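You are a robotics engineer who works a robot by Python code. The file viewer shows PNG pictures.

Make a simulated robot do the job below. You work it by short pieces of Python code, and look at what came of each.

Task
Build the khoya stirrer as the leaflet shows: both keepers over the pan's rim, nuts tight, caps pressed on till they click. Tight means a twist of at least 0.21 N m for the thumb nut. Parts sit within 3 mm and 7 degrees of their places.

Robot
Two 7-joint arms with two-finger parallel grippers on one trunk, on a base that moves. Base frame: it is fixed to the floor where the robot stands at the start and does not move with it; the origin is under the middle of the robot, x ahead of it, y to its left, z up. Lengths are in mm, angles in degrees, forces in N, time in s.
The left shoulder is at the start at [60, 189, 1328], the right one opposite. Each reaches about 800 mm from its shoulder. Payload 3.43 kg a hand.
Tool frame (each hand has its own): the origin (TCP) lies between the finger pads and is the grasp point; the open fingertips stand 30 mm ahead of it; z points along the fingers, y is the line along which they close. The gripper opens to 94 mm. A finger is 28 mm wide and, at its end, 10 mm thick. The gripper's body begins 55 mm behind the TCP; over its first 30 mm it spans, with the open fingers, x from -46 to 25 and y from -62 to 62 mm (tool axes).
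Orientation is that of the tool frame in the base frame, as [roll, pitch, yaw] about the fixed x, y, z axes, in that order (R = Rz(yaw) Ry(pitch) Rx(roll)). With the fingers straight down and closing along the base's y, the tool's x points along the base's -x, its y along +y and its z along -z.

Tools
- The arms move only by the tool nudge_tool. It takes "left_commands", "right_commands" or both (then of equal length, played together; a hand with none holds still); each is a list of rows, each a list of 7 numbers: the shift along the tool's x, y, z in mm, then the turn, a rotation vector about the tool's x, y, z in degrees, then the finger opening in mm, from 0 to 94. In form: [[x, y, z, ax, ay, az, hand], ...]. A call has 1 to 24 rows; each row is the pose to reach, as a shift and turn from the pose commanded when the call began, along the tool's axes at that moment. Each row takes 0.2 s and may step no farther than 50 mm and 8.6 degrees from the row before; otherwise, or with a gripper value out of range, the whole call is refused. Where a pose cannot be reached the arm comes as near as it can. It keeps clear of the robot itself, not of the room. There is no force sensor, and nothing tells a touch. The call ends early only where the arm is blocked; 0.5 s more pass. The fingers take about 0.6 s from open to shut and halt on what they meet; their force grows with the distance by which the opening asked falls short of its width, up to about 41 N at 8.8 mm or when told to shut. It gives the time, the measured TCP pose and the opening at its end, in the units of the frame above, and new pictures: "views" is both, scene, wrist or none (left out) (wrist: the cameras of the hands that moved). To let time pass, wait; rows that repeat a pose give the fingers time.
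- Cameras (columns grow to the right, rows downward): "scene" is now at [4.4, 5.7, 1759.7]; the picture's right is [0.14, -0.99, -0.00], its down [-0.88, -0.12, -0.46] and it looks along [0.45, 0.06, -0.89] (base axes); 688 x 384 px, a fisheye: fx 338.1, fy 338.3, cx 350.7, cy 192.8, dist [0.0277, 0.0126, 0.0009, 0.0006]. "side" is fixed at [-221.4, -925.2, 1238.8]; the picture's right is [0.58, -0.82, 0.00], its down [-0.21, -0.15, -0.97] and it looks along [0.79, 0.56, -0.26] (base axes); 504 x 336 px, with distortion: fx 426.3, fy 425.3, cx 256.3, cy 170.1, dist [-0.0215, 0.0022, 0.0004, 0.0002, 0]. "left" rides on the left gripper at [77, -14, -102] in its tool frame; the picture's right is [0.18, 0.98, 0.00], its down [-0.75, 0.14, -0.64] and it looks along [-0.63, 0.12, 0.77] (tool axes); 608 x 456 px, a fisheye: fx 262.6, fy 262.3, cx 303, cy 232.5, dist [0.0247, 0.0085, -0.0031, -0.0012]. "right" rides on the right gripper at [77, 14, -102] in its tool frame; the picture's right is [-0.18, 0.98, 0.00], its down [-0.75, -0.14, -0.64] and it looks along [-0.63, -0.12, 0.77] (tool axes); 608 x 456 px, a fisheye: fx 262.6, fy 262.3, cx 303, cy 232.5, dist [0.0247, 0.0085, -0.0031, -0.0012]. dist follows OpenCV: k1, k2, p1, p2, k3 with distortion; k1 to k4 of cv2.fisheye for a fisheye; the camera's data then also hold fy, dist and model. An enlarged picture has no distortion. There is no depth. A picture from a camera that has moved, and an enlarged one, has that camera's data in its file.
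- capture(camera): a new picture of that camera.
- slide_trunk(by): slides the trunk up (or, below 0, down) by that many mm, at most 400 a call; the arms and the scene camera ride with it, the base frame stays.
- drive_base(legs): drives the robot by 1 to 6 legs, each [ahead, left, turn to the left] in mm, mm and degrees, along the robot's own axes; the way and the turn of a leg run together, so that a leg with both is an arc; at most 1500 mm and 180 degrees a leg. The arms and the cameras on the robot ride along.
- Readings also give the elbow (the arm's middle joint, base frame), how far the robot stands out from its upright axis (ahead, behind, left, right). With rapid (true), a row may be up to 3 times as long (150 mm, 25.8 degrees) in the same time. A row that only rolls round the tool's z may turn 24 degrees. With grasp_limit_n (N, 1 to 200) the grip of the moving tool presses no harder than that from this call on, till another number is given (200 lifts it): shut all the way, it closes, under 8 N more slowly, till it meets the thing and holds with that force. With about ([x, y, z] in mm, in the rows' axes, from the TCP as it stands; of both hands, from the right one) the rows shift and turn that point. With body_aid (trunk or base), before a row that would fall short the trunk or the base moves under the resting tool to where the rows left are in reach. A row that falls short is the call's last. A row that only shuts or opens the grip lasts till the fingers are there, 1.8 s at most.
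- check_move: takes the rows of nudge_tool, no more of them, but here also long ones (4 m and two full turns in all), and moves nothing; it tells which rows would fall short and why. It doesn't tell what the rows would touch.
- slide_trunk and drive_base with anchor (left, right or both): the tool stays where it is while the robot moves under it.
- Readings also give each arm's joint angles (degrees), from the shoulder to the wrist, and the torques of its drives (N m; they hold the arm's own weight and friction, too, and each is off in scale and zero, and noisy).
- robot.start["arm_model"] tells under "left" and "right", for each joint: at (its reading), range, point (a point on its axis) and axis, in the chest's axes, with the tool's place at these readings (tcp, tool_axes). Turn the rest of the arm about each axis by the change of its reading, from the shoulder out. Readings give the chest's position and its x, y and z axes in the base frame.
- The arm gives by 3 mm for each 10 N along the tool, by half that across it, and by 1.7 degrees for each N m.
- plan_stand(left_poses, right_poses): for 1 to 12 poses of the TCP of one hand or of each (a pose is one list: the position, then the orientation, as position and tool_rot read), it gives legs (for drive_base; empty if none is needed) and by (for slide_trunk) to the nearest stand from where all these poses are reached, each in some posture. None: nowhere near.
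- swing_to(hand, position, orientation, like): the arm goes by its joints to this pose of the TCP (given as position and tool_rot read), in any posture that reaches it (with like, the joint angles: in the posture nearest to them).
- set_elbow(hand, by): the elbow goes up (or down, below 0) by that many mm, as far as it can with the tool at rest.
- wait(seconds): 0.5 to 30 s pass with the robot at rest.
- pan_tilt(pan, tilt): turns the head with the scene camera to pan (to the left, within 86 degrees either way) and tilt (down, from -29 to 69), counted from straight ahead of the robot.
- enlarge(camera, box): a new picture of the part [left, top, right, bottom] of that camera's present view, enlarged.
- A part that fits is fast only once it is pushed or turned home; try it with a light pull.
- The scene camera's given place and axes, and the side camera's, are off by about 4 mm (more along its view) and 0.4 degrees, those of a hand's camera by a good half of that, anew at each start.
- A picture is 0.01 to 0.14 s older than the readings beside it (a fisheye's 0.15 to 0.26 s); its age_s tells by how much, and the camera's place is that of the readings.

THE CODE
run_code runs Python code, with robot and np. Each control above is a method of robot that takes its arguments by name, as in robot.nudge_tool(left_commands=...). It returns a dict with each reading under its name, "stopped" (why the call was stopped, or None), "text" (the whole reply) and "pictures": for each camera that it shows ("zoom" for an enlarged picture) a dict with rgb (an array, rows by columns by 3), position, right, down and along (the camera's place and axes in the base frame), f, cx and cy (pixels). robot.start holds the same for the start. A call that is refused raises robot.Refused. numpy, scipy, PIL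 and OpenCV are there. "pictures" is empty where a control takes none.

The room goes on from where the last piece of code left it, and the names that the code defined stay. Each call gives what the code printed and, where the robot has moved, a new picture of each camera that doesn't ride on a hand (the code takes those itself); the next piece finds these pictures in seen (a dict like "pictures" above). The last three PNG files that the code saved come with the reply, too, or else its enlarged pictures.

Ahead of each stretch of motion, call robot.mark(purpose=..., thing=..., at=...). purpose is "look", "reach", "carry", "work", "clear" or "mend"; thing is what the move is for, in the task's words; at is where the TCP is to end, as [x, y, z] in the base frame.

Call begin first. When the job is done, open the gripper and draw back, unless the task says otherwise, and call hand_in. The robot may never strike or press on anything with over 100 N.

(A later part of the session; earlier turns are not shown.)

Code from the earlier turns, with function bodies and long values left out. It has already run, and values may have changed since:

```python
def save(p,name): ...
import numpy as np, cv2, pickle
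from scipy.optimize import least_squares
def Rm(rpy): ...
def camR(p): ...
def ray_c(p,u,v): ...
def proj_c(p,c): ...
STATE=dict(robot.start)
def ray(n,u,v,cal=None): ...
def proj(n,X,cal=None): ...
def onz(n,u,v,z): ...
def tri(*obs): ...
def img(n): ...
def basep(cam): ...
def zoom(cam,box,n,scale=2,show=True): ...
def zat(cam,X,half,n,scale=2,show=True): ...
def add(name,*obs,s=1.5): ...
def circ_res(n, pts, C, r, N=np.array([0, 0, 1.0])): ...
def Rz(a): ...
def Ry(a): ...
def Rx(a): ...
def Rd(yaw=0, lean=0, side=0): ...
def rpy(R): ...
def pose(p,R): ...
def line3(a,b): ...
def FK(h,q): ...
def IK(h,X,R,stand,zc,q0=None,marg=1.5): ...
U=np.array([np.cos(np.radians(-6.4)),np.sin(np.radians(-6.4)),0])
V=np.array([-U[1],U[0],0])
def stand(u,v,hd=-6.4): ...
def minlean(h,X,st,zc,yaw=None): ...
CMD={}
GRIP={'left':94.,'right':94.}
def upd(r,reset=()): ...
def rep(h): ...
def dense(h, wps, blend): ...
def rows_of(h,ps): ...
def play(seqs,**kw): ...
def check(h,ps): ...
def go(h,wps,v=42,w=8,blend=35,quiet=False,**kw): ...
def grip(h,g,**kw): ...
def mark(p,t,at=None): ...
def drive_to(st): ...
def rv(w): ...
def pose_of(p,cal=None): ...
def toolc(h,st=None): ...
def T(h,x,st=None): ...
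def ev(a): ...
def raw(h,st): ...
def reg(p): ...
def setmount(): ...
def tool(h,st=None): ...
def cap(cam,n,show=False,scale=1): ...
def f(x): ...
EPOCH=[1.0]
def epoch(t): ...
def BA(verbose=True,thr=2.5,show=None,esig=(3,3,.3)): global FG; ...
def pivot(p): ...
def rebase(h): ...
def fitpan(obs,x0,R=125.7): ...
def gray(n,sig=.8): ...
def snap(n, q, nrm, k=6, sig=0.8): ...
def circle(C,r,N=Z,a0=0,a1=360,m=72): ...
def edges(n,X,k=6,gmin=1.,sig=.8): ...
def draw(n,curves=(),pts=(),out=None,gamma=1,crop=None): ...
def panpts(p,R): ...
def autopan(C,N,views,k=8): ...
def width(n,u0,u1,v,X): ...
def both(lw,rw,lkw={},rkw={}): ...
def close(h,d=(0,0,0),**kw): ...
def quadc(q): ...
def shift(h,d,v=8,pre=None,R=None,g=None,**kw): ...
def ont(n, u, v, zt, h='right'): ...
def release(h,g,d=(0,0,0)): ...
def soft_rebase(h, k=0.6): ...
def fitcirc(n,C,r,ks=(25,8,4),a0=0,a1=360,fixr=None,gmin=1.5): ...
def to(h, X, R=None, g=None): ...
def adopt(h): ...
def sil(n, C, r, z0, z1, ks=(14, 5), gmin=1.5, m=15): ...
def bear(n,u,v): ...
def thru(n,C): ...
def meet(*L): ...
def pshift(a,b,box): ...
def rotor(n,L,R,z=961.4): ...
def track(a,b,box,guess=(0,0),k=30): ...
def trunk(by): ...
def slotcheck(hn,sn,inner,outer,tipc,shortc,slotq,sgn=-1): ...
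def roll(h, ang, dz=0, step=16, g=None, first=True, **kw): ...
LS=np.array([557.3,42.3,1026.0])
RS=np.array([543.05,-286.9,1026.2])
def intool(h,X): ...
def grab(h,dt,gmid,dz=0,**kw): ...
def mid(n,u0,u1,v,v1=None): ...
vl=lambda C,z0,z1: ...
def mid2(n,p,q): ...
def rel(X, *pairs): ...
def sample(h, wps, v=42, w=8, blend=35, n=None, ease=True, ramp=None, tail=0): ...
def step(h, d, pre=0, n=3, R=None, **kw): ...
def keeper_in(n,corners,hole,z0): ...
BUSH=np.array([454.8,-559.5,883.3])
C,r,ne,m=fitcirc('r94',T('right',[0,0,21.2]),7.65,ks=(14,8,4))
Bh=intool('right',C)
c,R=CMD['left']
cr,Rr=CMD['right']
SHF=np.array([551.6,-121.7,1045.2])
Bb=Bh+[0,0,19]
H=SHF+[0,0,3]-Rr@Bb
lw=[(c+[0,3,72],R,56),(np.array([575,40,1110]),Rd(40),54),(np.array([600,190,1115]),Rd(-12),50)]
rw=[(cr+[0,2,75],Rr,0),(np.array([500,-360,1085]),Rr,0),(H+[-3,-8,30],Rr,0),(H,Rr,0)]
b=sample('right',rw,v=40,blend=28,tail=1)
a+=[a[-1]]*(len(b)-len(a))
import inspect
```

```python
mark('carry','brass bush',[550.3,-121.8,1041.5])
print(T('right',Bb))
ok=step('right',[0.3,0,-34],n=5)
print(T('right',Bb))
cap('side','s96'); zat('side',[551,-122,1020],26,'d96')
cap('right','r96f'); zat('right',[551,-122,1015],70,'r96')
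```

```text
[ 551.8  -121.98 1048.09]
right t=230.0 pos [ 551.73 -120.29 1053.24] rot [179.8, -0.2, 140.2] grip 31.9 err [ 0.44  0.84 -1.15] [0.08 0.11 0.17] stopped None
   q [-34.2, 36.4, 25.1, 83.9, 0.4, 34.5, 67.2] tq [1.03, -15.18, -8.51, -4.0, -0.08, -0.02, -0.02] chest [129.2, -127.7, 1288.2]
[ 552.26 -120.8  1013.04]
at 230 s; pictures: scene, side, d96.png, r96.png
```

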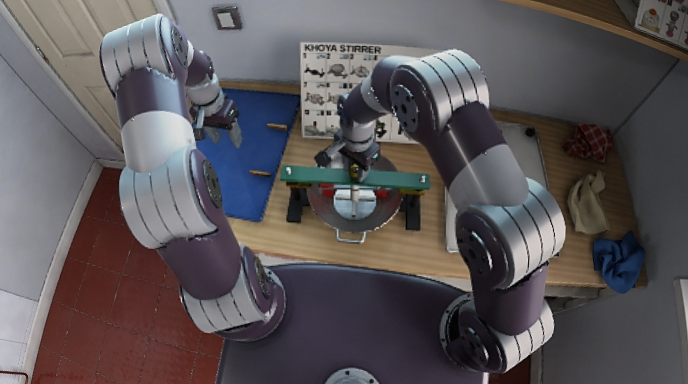

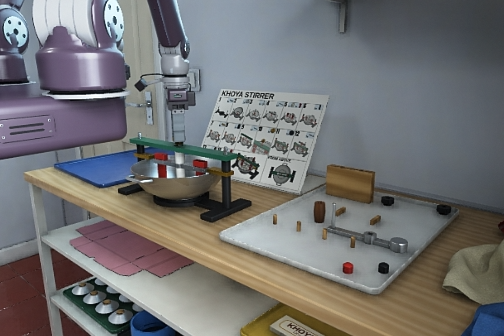

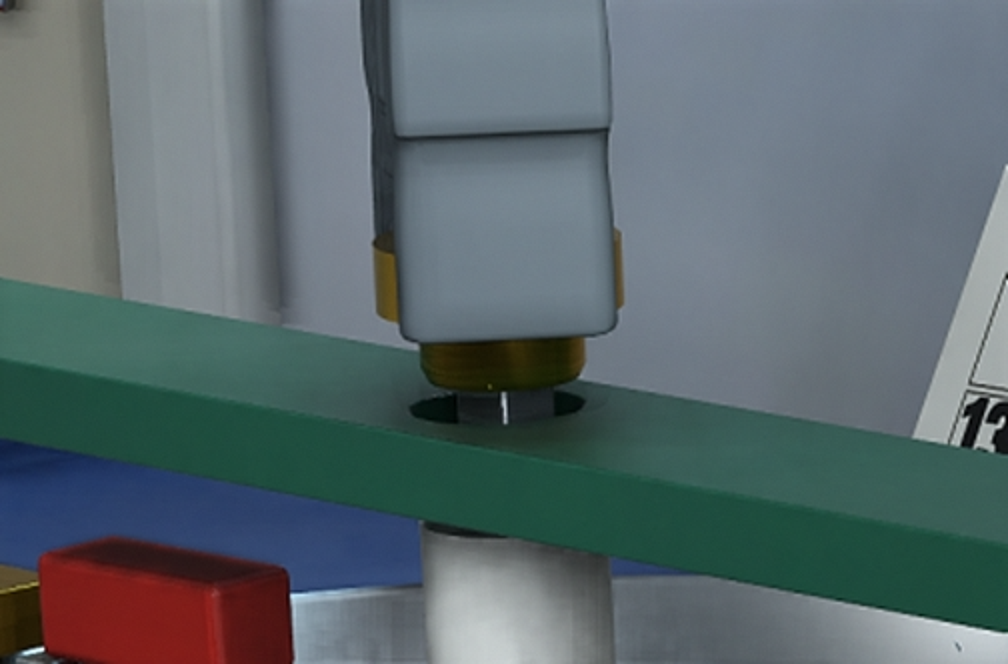

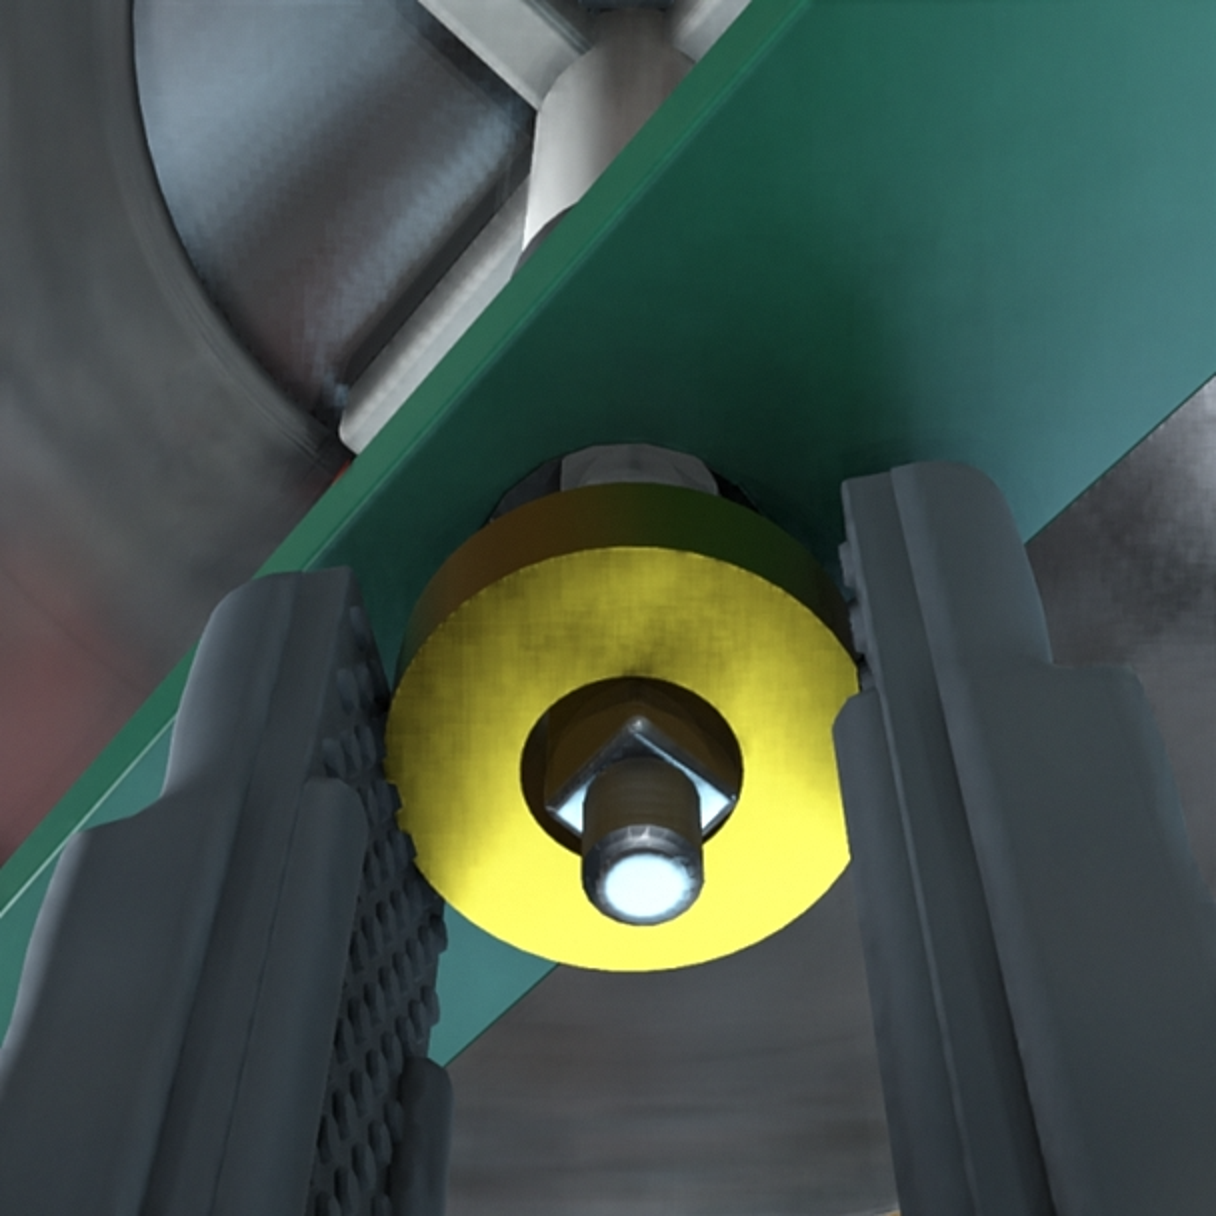

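```python
zt=T('right',Bh)[2]
Cb=fitcirc('r96',T('right',Bh),16.9,ks=(20,8,4)); print('bush top',Cb)
Ch=fitcirc('r96',T('right',Bh),7.65,ks=(20,8,4)); print('bush hole',Ch)
for zz in (1008,1009,1010):
    pts=np.array([onz('r96',u,v,zz) for u,v in [(490,520),(510,490),(560,458),(625,443),(680,453),(720,474),(750,503)]])
    s=least_squares(lambda x:np.linalg.norm(pts[:,:2]-x,axis=1)-12,[551,-122]); print(zz,s.x,s.fun.round(2))
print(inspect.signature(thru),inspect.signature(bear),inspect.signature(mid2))
```

```text
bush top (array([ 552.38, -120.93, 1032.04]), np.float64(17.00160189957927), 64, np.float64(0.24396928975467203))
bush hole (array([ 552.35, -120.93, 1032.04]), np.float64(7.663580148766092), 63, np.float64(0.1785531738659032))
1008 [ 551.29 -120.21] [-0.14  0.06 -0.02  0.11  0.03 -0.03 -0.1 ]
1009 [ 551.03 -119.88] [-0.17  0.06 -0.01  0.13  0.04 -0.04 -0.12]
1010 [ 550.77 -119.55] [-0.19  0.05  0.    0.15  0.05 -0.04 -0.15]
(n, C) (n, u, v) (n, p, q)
at 230 s; pictures: none, as the robot has not moved
```

```python
ok=step('right',[-0.6,0.35,-12.3],n=4)
print(T('right',Bb))
cap('side','s97'); zat('side',[551,-122,1020],26,'d97')
cap('right','r97f'); zat('right',[551,-122,1015],70,'r97')
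```

```text
right t=231.4 pos [ 550.41 -121.81 1041.1 ] rot [179.8, -0.2, 140.2] grip 31.9 err [-0.28 -1.03 -0.99] [0.04 0.09 0.1 ] stopped None
   q [-34.2, 37.7, 25.6, 83.4, 0.5, 33.2, 67.1] tq [1.21, -15.29, -8.22, -4.03, -0.15, -0.2, 0.0] chest [129.1, -127.7, 1288.2]
[ 550.96 -122.34 1000.9 ]
at 231 s; pictures: scene, side, d97.png, r97.png
```

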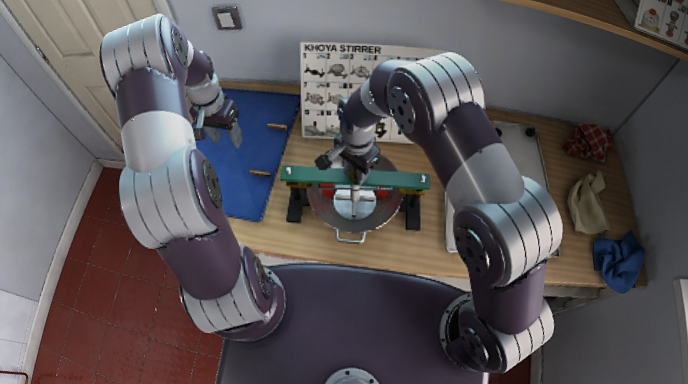

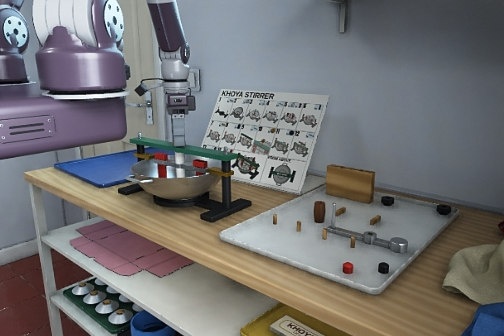

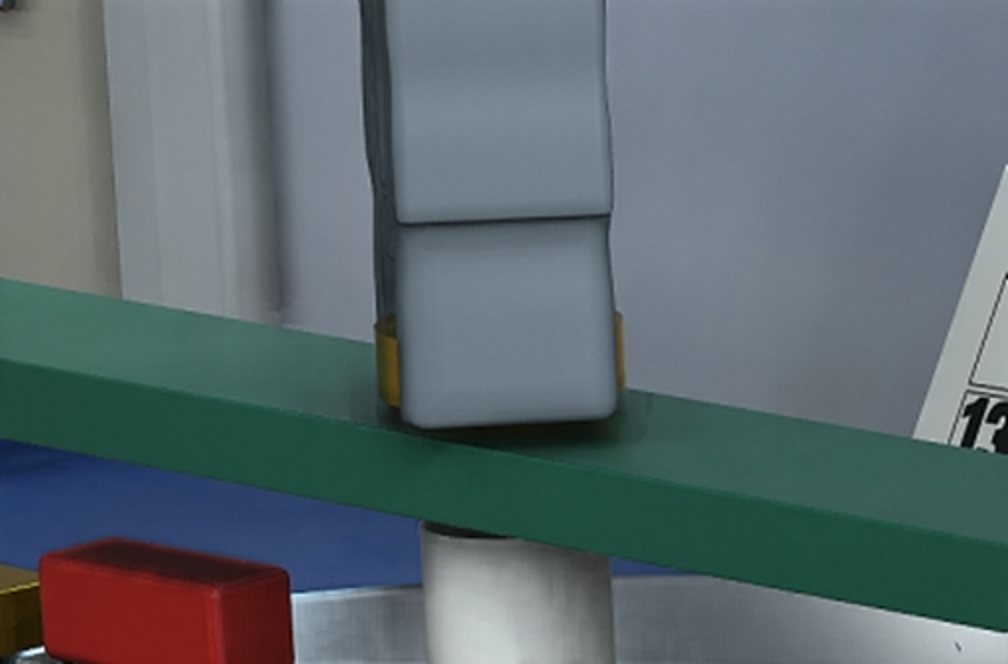

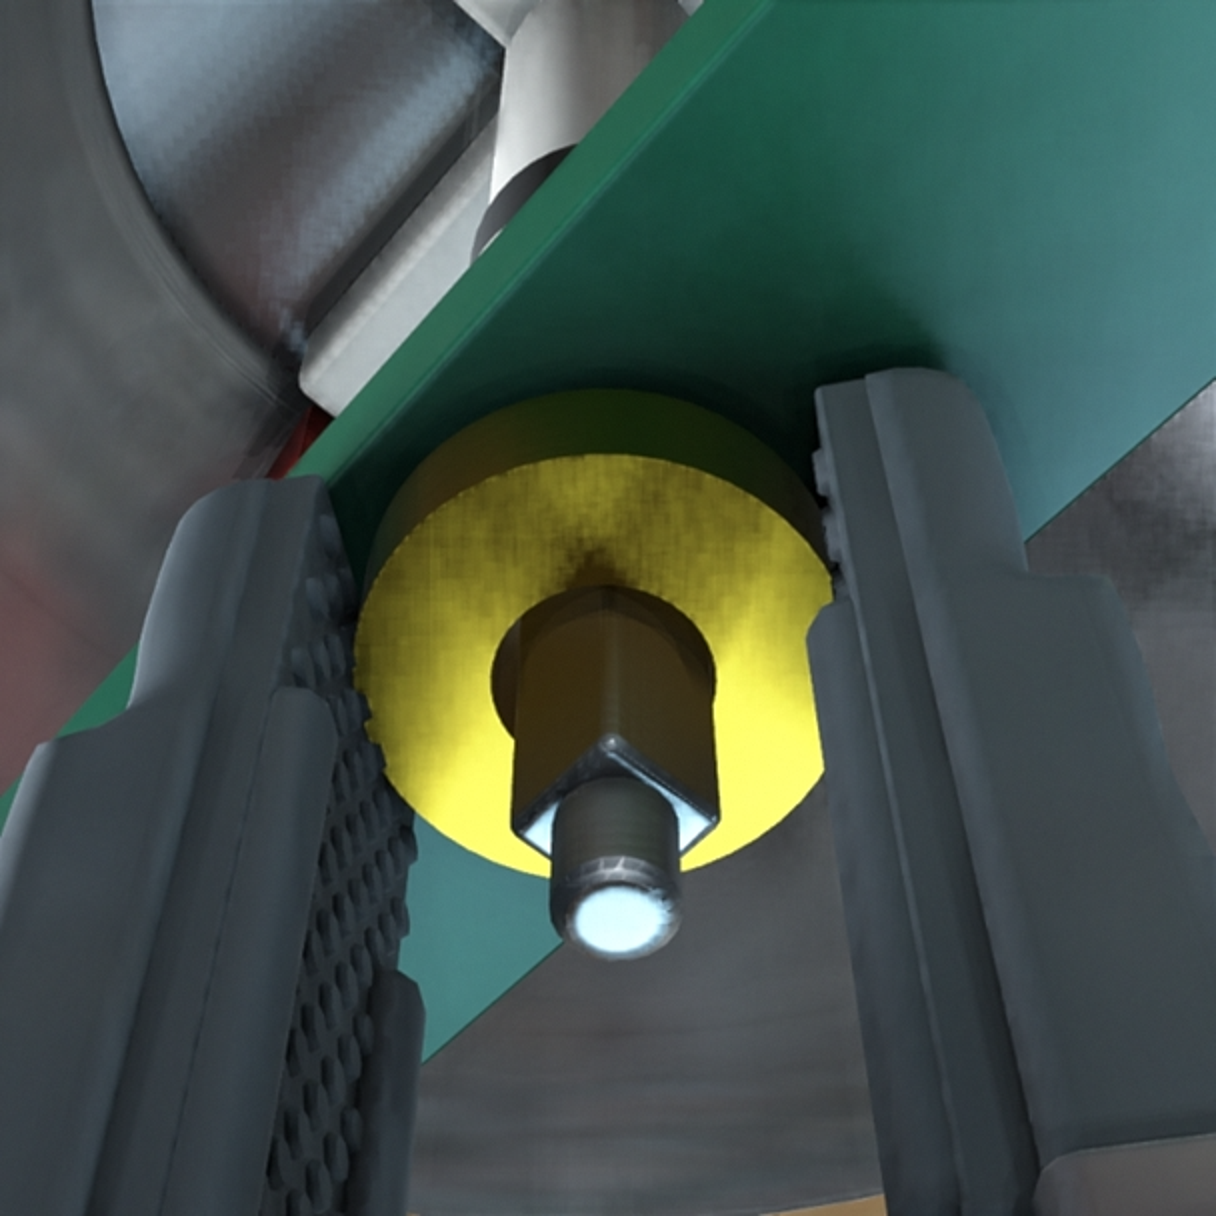

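```python
c,R=CMD['right']
play({'right':[(c+[0,0,-.6],R,0)]})
mark('clear','brass bush',[550.5,-121,1090])
release('right',50)
rep('right')
cap('scene','c98',True,2)
cap('side','s98'); zat('side',[551,-122,1020],26,'d98')
for uv,z in [((645,281),860),((620,125),860),((450,275),860),((640,300),0),((600,340),0),((590,384),0)]:
    print(uv,z,onz('c98',uv[0]*2,uv[1]*2,z))
print({k:v for k,v in STATE.items()})
```

```text
, -528.4, 1131.8]\nright_tool_rot: [179.9, 0.0, -179.9]\nright_grip_width: 93.7\nright_joint angles: [71.6, 13.4, 39.7, 95.1, 0.0, 31.8, -71.6]\nright_joint torques: [0.97, -11.9, -7.95, -3.67, -0.02, -0.14, -0.07]\nright_elbow: [118.5, -364.8, 1549.3]\ntrunk travel left (down, up): [-900.0, 90.0]\nrobot x, y, heading: [-1.0, -4.0, 0.0]\nstands out: [399.0, 230.0, 279.0, 591.0]\nchest position: [1.8, -2.1, 1327.4]\nchest axes: [[1.0, 0.0, -0.0007], [0.0, 1.0, 0.0017], [0.0007, -0.0017, 1.0]]\nhead pan, tilt: [7.8, 62.9]', 'time': 232.5, 'left_position': [598.0, 190.0, 1112.8], 'left_tool_rot': [-179.6, 0.0, 168.2], 'left_grip_width': 50.0, 'left_joint angles': [26.3, 25.5, 25.0, 89.9, 0.4, 39.7, -31.9], 'left_joint torques': [0.13, -9.26, -10.66, -4.38, -0.08, 0.1, 0.06], 'left_elbow': [410.4, 121.1, 1505.9], 'right_position': [549.9, -122.4, 1040.7], 'right_tool_rot': [-179.9, 0.1, 140.2], 'right_grip_width': 50.0, 'right_joint angles': [-34.3, 37.9, 25.6, 83.3, -0.3, 33.3, 67.9], 'right_joint torques': [1.27, -15.32, -8.66, -4.07, -0.01, -0.07, -0.03], 'right_elbow': [394.3, -204.3, 1452.4], 'trunk travel left (down, up)': [-860.0, 130.0], 'robot x, y, heading': [126.9, -131.4, -6.3], 'stands out': [485.0, 247.0, 423.0, 278.0], 'chest position': [128.9, -127.9, 1288.2], 'chest axes': [[0.9935, -0.1136, -0.0016], [0.1136, 0.9935, -0.0012], [0.0017, 0.001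, 1.0]], 'head pan, tilt': [7.8, 62.9], 'pictures': {'scene': {'position': array([   4.4,    5.7, 1759.7]), 'right': array([ 0.14, -0.99, -0.  ]), 'down': array([-0.88, -0.12, -0.46]), 'along': array([ 0.45,  0.06, -0.89]), 'f': 338.1, 'cx': 350.7, 'cy': 192.8, 'fy': 338.3, 'dist': array([0.03, 0.01, 0.  , 0.  ]), 'model': 'fisheye', 'age_s': 0.161, 'rgb': array([[[159, 165, 175],
        [157, 163, 174],
        [158, 164, 175],
        ...,
        [ 80,  78,  76],
        [ 93,  91,  88],
        [ 82,  81,  77]],

       [[159, 165, 175],
        [158, 164, 175],
        [159, 165, 175],
        ...,
        [ 93,  91,  88],
        [ 92,  90,  86],
        [ 81,  79,  76]],

       [[158, 163, 174],
        [158, 164, 174],
        [157, 163, 172],
        ...,
        [ 92,  90,  88],
        [ 88,  86,  83],
        [ 83,  81,  78]],

       ...,

       [[197, 199, 207],
        [193, 195, 203],
        [194, 195, 203],
        ...,
        [ 81,  82,  85],
        [ 82,  83,  86],
        [ 83,  83,  86]],

       [[194, 197, 205],
        [194, 196, 204],
        [195, 196, 205],
        ...,
        [ 81,  81,  85],
        [ 82,  83,  86],
        [ 82,  83,  86]],

       [[194, 197, 204],
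        [196, 197, 205],
        [196, 196, 206],
        ...,
        [ 82,  81,  86],
        [ 83,  82,  87],
        [ 82,  83,  87]]], shape=(384, 688, 3), dtype=uint8)}, 'right': {'position': array([  97.6, -514.5, 1234.3]), 'right': array([0.18, 0.98, 0.  ]), 'down': array([ 0.75, -0.14,  0.64]), 'along': array([ 0.63, -0.12, -0.77]), 'f': 262.6, 'cx': 303.0, 'cy': 232.5, 'fy': 262.3, 'dist': array([ 0.02,  0.01, -0.  , -0.  ]), 'model': 'fisheye', 'age_s': 0.248, 'rgb': array([[[1, 0, 0],
        [1, 0, 0],
        [0, 0, 0],
        ...,
        [0, 0, 0],
        [0, 0, 0],
        [0, 0, 0]],

       [[1, 0, 0],
        [1, 0, 0],
        [1, 1, 0],
        ...,
        [0, 0, 1],
        [0, 0, 0],
        [0, 0, 0]],

       [[1, 0, 1],
        [1, 1, 1],
        [0, 0, 0],
        ...,
        [0, 0, 0],
        [1, 1, 1],
        [0, 0, 0]],

       ...,

       [[0, 0, 0],
        [0, 0, 1],
        [0, 0, 0],
        ...,
        [0, 1, 0],
        [1, 1, 0],
        [1, 2, 1]],

       [[0, 0, 0],
        [1, 0, 1],
        [0, 0, 0],
        ...,
        [1, 1, 0],
        [1, 1, 0],
        [0, 0, 0]],

       [[3, 1, 1],
        [0, 0, 0],
        [1, 0, 0],
        ...,
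        [1, 1, 1],
        [0, 0, 0],
        [0, 0, 0]]], shape=(456, 608, 3), dtype=uint8)}, 'left': {'position': array([ 265.6,  -80.3, 1304.5]), 'right': array([-0.18,  0.98,  0.  ]), 'down': array([0.75, 0.14, 0.64]), 'along': array([ 0.63,  0.12, -0.77]), 'f': 262.6, 'cx': 303.0, 'cy': 232.5, 'fy': 262.3, 'dist': array([ 0.02,  0.01, -0.  , -0.  ]), 'model': 'fisheye', 'age_s': 0.216, 'rgb': array([[[0, 1, 1],
        [0, 1, 0],
        [0, 0, 0],
        ...,
        [0, 0, 0],
        [2, 2, 2],
        [0, 0, 0]],

       [[0, 0, 0],
        [0, 0, 0],
        [0, 0, 0],
        ...,
        [0, 0, 0],
        [0, 0, 0],
        [0, 0, 0]],

       [[1, 2, 1],
        [0, 0, 0],
        [1, 2, 2],
        ...,
        [0, 0, 0],
        [0, 1, 1],
        [0, 0, 0]],

       ...,

       [[0, 0, 0],
        [2, 1, 1],
        [0, 0, 0],
        ...,
        [0, 0, 0],
        [0, 1, 0],
        [0, 1, 1]],

       [[0, 0, 0],
        [1, 0, 0],
        [1, 0, 0],
        ...,
        [0, 0, 0],
        [0, 0, 1],
        [0, 0, 0]],

       [[0, 0, 0],
        [1, 1, 1],
        [0, 0, 0],
        ...,
        [0, 0, 1],
        [0, 0, 0],
        [0, 0, 0]]], shape=(456, 608, 3), dtype=uint8)}, 'side': {'position': array([-221.4, -925.2, 1238.8]), 'right': array([ 0.58, -0.82,  0.  ]), 'down': array([-0.21, -0.15, -0.97]), 'along': array([ 0.79,  0.56, -0.26]), 'f': 426.3, 'cx': 256.3, 'cy': 170.1, 'fy': 425.3, 'dist': array([-0.02,  0.  ,  0.  ,  0.  ,  0.  ]), 'model': 'radial', 'age_s': 0.08, 'rgb': array([[[202, 212, 217],
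        [203, 213, 217],
        [204, 214, 219],
        ...,
        [ 62,  66,  68],
        [ 62,  65,  68],
        [ 63,  66,  70]],

       [[199, 208, 214],
        [201, 211, 217],
        [200, 210, 217],
        ...,
        [ 61,  65,  67],
        [ 62,  65,  68],
        [ 62,  65,  68]],

       [[199, 208, 215],
        [198, 208, 215],
        [197, 207, 216],
        ...,
        [ 63,  67,  68],
        [ 62,  65,  67],
        [ 63,  67,  69]],

       ...,

       [[ 89,  50,  48],
        [ 88,  49,  48],
        [ 89,  50,  48],
        ...,
        [ 29,  55,  94],
        [ 27,  51,  91],
        [ 27,  50,  90]],

       [[ 91,  51,  49],
        [ 89,  50,  48],
        [ 89,  50,  48],
        ...,
        [ 29,  52,  90],
        [ 26,  48,  86],
        [ 27,  48,  85]],

       [[ 88,  49,  47],
        [ 89,  50,  47],
        [ 89,  49,  47],
        ...,
        [ 24,  46,  83],
        [ 24,  45,  81],
        [ 24,  44,  80]]], shape=(336, 504, 3), dtype=uint8)}}, 'arm_model': {'left': {'at': [-41.59, 24.62, 6.06, 108.81, 0.04, 40.48, 41.56], 'range': [[-129.0, 129.0], [-18.0, 155.0], [-26.0, 95.0], [2.0, 147.0], [-164.0, 164.0], [-115.0, 55.0], [-172.0, 172.0]], 'point': [[59.2, 190.9, -99.9], [59.1, 191.1, 0.1], [108.5, 147.4, 144.6], [191.3, 74.0, 263.6], [253.1, 19.1, 220.4], [342.6, -60.4, 80.7], [342.6, -60.6, 10.7]], 'axis': [[-0.0007, 0.0017, 1.0], [0.6638, 0.7479, -0.0008], [0.6638, 0.7479, -0.0008], [0.6638, 0.7479, -0.0008], [-0.4863, 0.4324, 0.7593], [0.6634, 0.7483, -0.0013], [-0.0007, 0.0023, 1.0]], 'slides': [False, False, False, False, False, False, False], 'tcp': [342.7, -60.9, -124.3], 'tool_axes': [[-1.0, 0.0001, -0.0007], [0.0001, 1.0, -0.0023], [0.0007, -0.0023, -1.0]]}, 'right': {'at': [71.57, 13.35, 39.75, 95.09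, -0.03, 31.77, -71.55], 'range': [[-129.0, 129.0], [-18.0, 155.0], [-26.0, 95.0], [2.0, 147.0], [-164.0, 164.0], [-115.0, 55.0], [-172.0, 172.0]], 'point': [[59.2, -186.8, -99.2], [59.1, -186.6, 0.8], [70.6, -221.1, 155.3], [117.3, -361.2, 223.2], [141.1, -432.5, 168.0], [171.8, -524.8, 11.9], [171.8, -525.0, -58.1]], 'axis': [[0.0007, -0.0017, -1.0], [0.9487, 0.3161, 0.0001], [0.9487, 0.3161, 0.0001], [0.9487, 0.3161, 0.0001], [0.1672, -0.5015, -0.8488], [0.9486, 0.3164, -0.0001], [0.0006, -0.0024, -1.0]], 'slides': [False, False, False, False, False, False, False], 'tcp': [171.9, -525.3, -193.1], 'tool_axes': [[-1.0, 0.0, -0.0006], [0.0, 1.0, -0.0024], [0.0006, -0.0024, -1.0]]}}, "left joints allow a turn about the tool's z of": [140.0, -200.0], "right joints allow a turn about the tool's z of": [100.0, -240.0]}
at 233 s; pictures: scene, side, c98.png, d98.png
```

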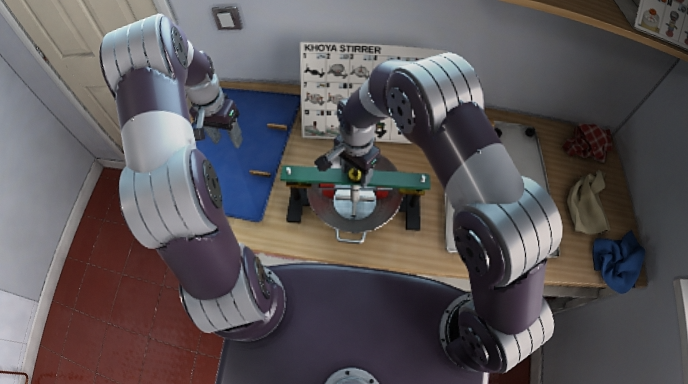

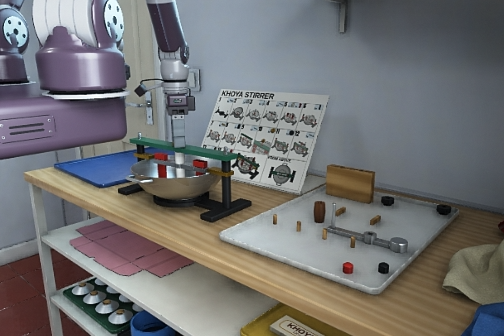

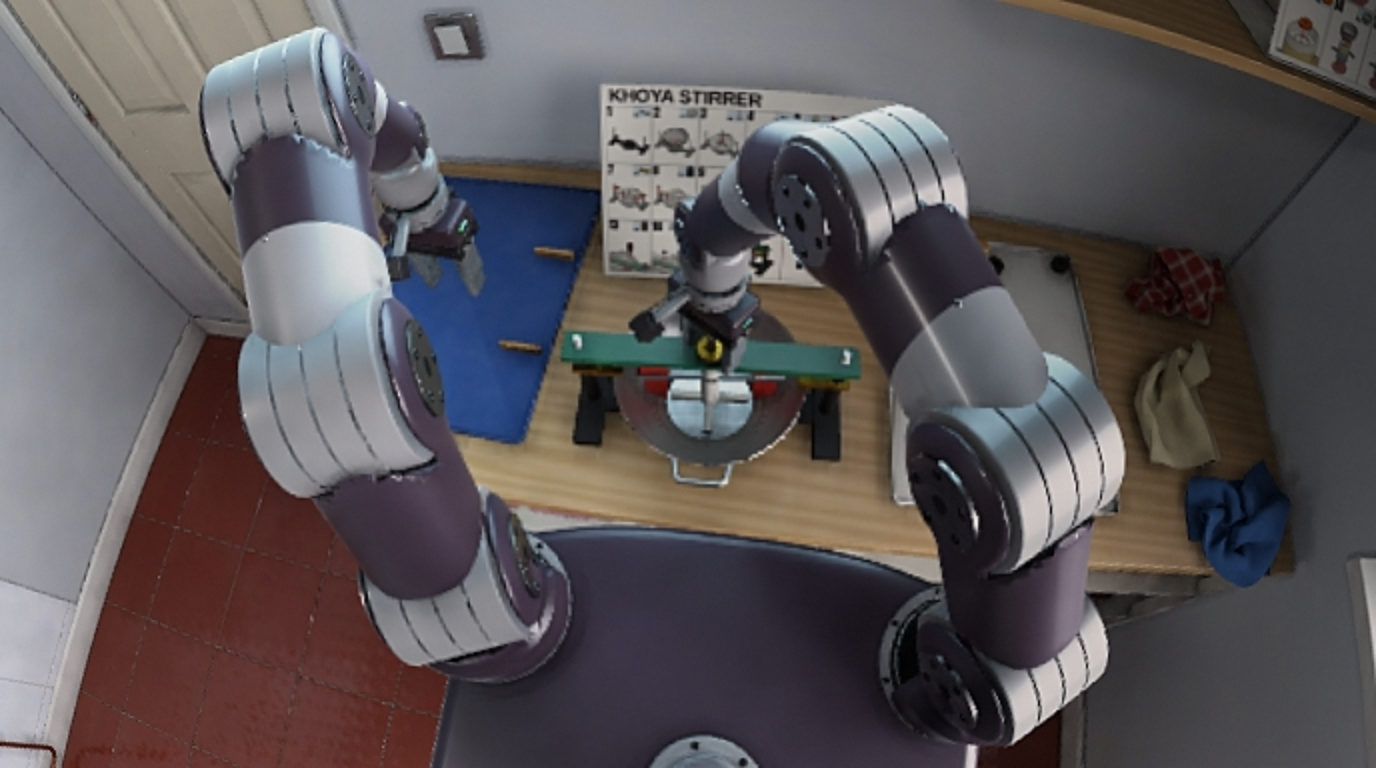

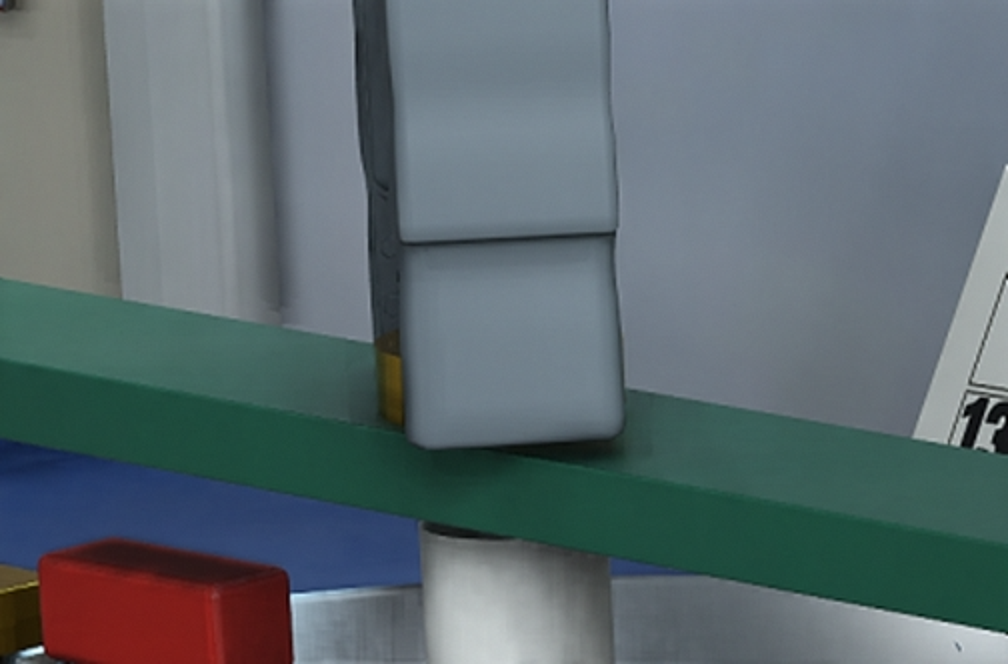

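```python
for uv,z in [((1295,570),860),((1230,265),860),((900,552),860),((1080,700),0),((1110,635),0),((1075,765),0)]:
    X=onz('c98',uv[0],uv[1],z); print(uv,z,X,'u,v',X@U,X@V)
print(STATE['stands out'])
zat('side',[815,-660,890],60,'d99')
zat('scene',[815,-660,890],45,'c99')
```

```text
(1295, 570) 860 [  269.76 -1084.46   860.  ] u,v 388.96284812817834 -1047.6302524075925
(1230, 265) 860 [  887.68 -1174.15   860.  ] u,v 1013.0337115034486 -1067.8801456122267
(900, 552) 860 [ 340.84 -378.38  860.  ] u,v 380.89648146348327 -338.028361827882
(1080, 700) 0 [  115.75 -1129.45     0.  ] u,v 240.92832107400775 -1109.5070966041392
(1110, 635) 0 [  284.08 -1248.65     0.  ] u,v 421.497093169071 -1209.1998264463164
(1075, 765) 0 [  -56.83 -1100.1      0.  ] u,v 66.15476350916383 -1099.5754176087867
[485.0, 247.0, 423.0, 278.0]
at 233 s; pictures: d99.png, c99.png
```

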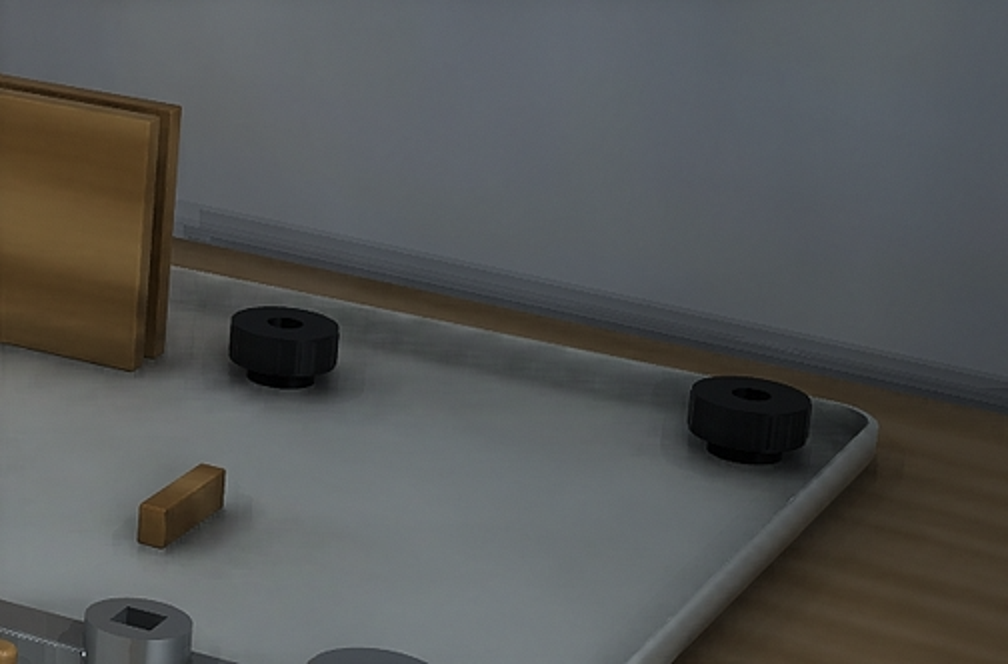

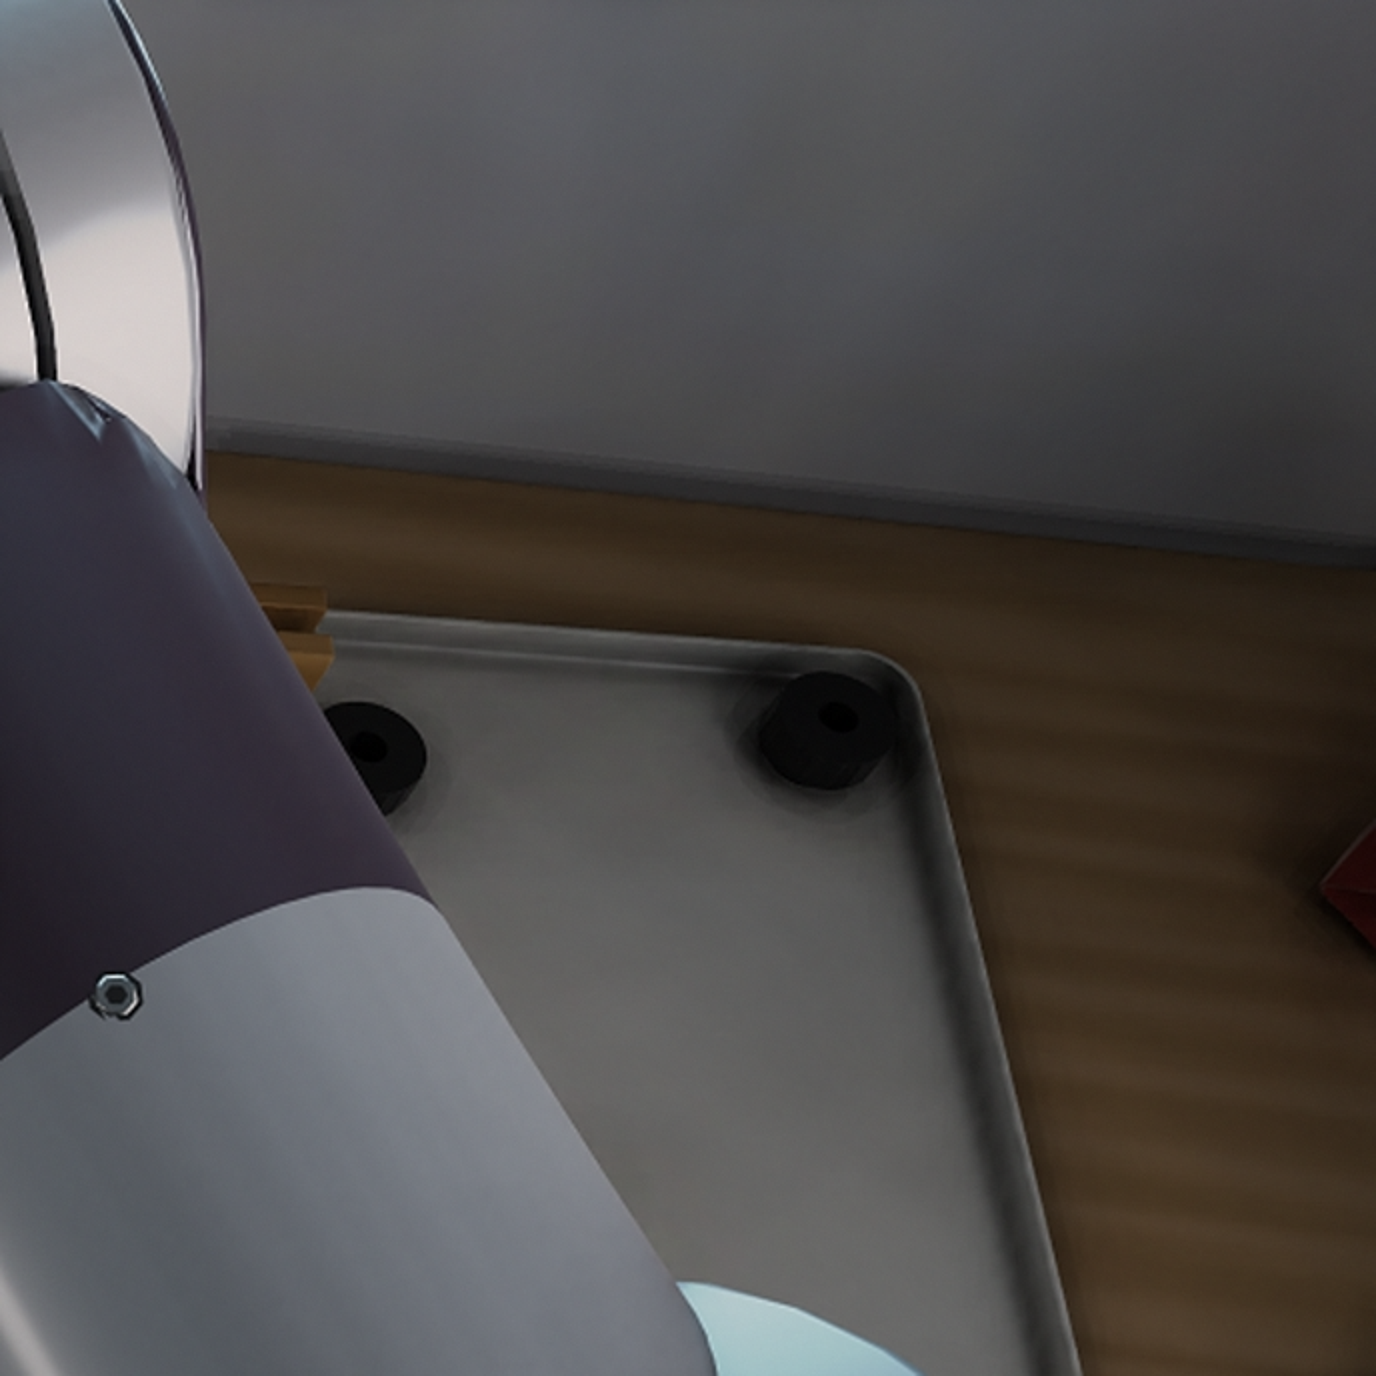

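```python
def uv(X): X=np.array(X,float); return np.array([X@U,X@V,X[2]])
for nm,a,b in [('rack front top',(152,122),(333,655)),('rack back top',(180,107),(326,592))]:
    X,e=tri(('d99',*a),('c99',*b)); print(nm,uv(X),e)
print('rack bottoms',uv(onz('d99',137,372,864.3)),uv(onz('d99',165,355,864.3)))
for nm,a,b in [('nut1',(284,323),(370,746)),('nut2',(750,394),(838,716))]:
    X,e=tri(('d99',*a),('c99',*b)); print(nm,X,uv(X),e,uv(onz('d99',*a,883)))
N1=np.array([812.2,-594.8,883]);N2=np.array([826.5,-727.4,882.6]);print(uv(N1),uv(N2),uv(LS),uv(RS))
def nutpose(C,yaw,lean):
    # C: centre of the nut's top face
    R=Rd(yaw,lean); tip=np.array(C,float)+ev(yaw)*4+[0,0,-9+max(0,14*np.sin(np.radians(lean))-7)]
    return tip-30*R[:,2],R
def minlean(h,C,st,zc,yaw):
    for l in range(16,52,2):
        X,R=nutpose(C,yaw,l); e,q=IK(h,X,R,st,zc)
        if e<.6: return l
    return None
def azs(h,X,st):
    s=np.array(st[:2])+ (Rz(st[2])@np.array([60,189 if h=='left' else -189,0]))[:2]; d=np.array(X)[:2]-s
    return np.degrees(np.arctan2(d[1],d[0])),np.linalg.norm(d)
for v in (-310,-430,-490):
    st=stand(148,v)
    for h,C,nm in (('right',N1,'n1'),('right',N2,'n2'),('left',N1,'n1')):
        a,d=azs(h,C,st)
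        if d>720: continue
        print(v,h,nm,round(a),round(d),[(zc,minlean(h,C,st,zc,a)) for zc in (1100,1150,1200)])
```

```text
rack front top [ 849.24 -465.01  944.57] [0.02 0.02]
rack back top [ 869.52 -464.22  945.15] [0.26 0.26]
rack bottoms [ 847.12 -466.69  864.3 ] [ 867.36 -465.82  864.3 ]
nut1 [ 813.01 -595.89  881.62] [ 874.36 -501.55  881.62] [0.61 0.61] [ 869.09 -503.43  883.  ]
nut2 [ 827.64 -728.48  881.22] [ 903.68 -631.69  881.22] [0.31 0.31] [ 897.81 -633.26  883.  ]
[ 873.44 -500.56  883.  ] [ 902.43 -630.74  882.6 ] [ 549.11  104.16 1026.  ] [ 571.65 -224.58 1026.2 ]
-310 right n1 -7 665 [(1100, 22), (1150, 20), (1200, 22)]
-310 right n2 -17 707 [(1100, 32), (1150, 32), (1200, 36)]
-430 right n1 4 676 [(1100, 24), (1150, 24), (1200, 26)]
-430 right n2 -7 695 [(1100, 28), (1150, 28), (1200, 32)]
-430 left n1 -28 714 [(1100, 34), (1150, 34), (1200, 38)]
-490 right n1 9 689 [(1100, 26), (1150, 26), (1200, 30)]
-490 right n2 -2 696 [(1100, 28), (1150, 28), (1200, 32)]
-490 left n1 -23 695 [(1100, 28), (1150, 28), (1200, 32)]
at 233 s; pictures: none, as the robot has not moved
```

```python
from PIL import Image
a=robot.start['pictures']['scene']['rgb']; Image.fromarray((255*(a/255.)**.7).astype(np.uint8)).resize((1376,768),Image.LANCZOS).save('start.png')
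a=robot.start['pictures']['right']['rgb']; Image.fromarray((255*(a/255.)**.7).astype(np.uint8)).resize((1216,912),Image.LANCZOS).save('startr.png')
o,d=ray('s98',343,30); t=(1025-o@U)/(d@U); print('bracket bottom',uv(o+t*d))
for z in (1400,1500,1600): print(z,uv(onz('c98',1010,5,z)),uv(onz('c98',1376,120,z)))
print(EPOCH)
```

```text
bracket bottom [1025.   -258.23 1306.22]
1400 [ 773.83 -324.28 1400.  ] [ 785.57 -842.74 1400.  ]
1500 [ 578.69 -255.63 1500.  ] [ 586.79 -613.26 1500.  ]
1600 [ 383.56 -186.99 1600.  ] [ 388.01 -383.78 1600.  ]
[1.0]
at 233 s; pictures: start.png, startr.png
```

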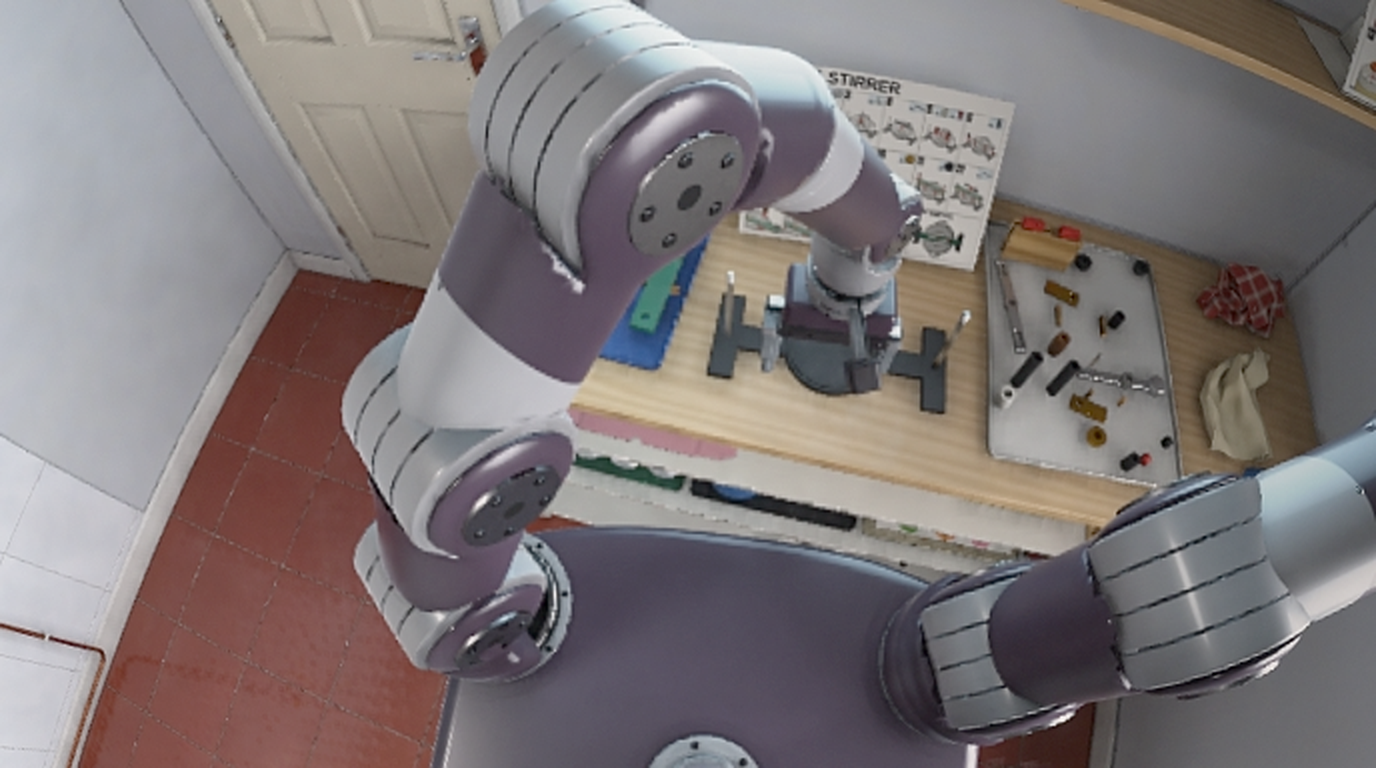

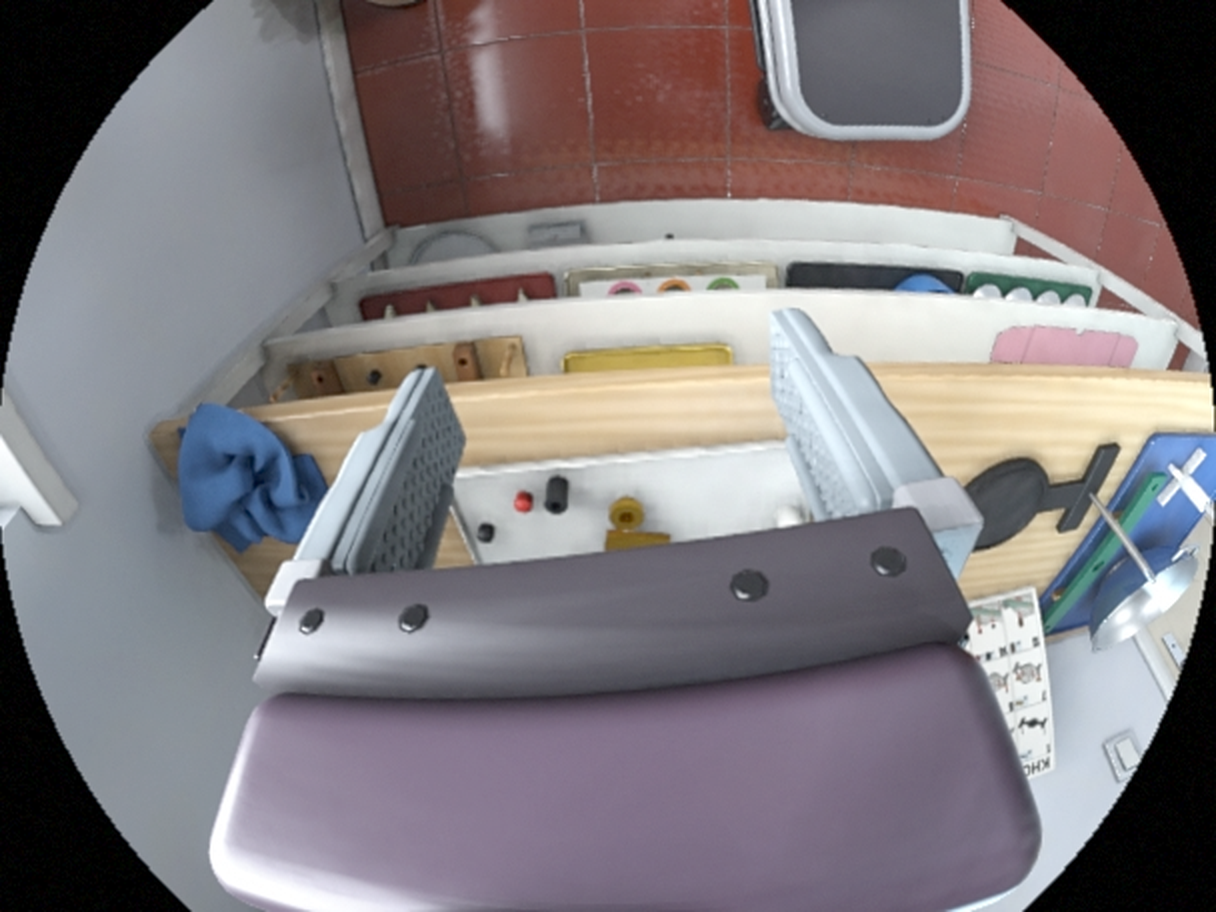

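```python
c,R=CMD['right']
mark('clear','brass bush',c+[0,0,62])
ps=sample('right',[(c+[0,0,62],R,50)],v=28,tail=1); play({'right':ps}); rep('right')
cap('side','s100'); zat('side',[551,-122,1020],26,'d100')
cap('right','r100f'); zat('right',[551,-122,1015],60,'r100')
ST2=stand(143,-490)
N1=np.array([812.6,-595.3,882.4]);N2=np.array([827,-728,882.])
for h,C,ys in (('left',N1,(-10,-4,2)),('right',N2,(0,8,15))):
    for y in ys: print(h,y,[(zc,minlean(h,C,ST2,zc,y)) for zc in (1130,1160,1190)])
```

```text
right t=234.2 pos [ 550.64 -122.14 1101.61] rot [-179.9, 0.1, 140.2] grip 50.0 err [-0.05 -1.35 -1.89] [-0.48 -0.09  0.11] stopped None
   q [-34.4, 30.9, 22.8, 85.7, -0.3, 40.6, 68.0] tq [1.2, -14.24, -8.47, -4.39, -0.02, -0.1, -0.07] chest [129.0, -127.8, 1288.2]
left -10 [(1130, 30), (1160, 32), (1190, 34)]
left -4 [(1130, 32), (1160, 34), (1190, 36)]
left 2 [(1130, 34), (1160, 36), (1190, 38)]
right 0 [(1130, 30), (1160, 32), (1190, 32)]
right 8 [(1130, 30), (1160, 32), (1190, 34)]
right 15 [(1130, 32), (1160, 34), (1190, 36)]
at 234 s; pictures: scene, side, d100.png, r100.png
```

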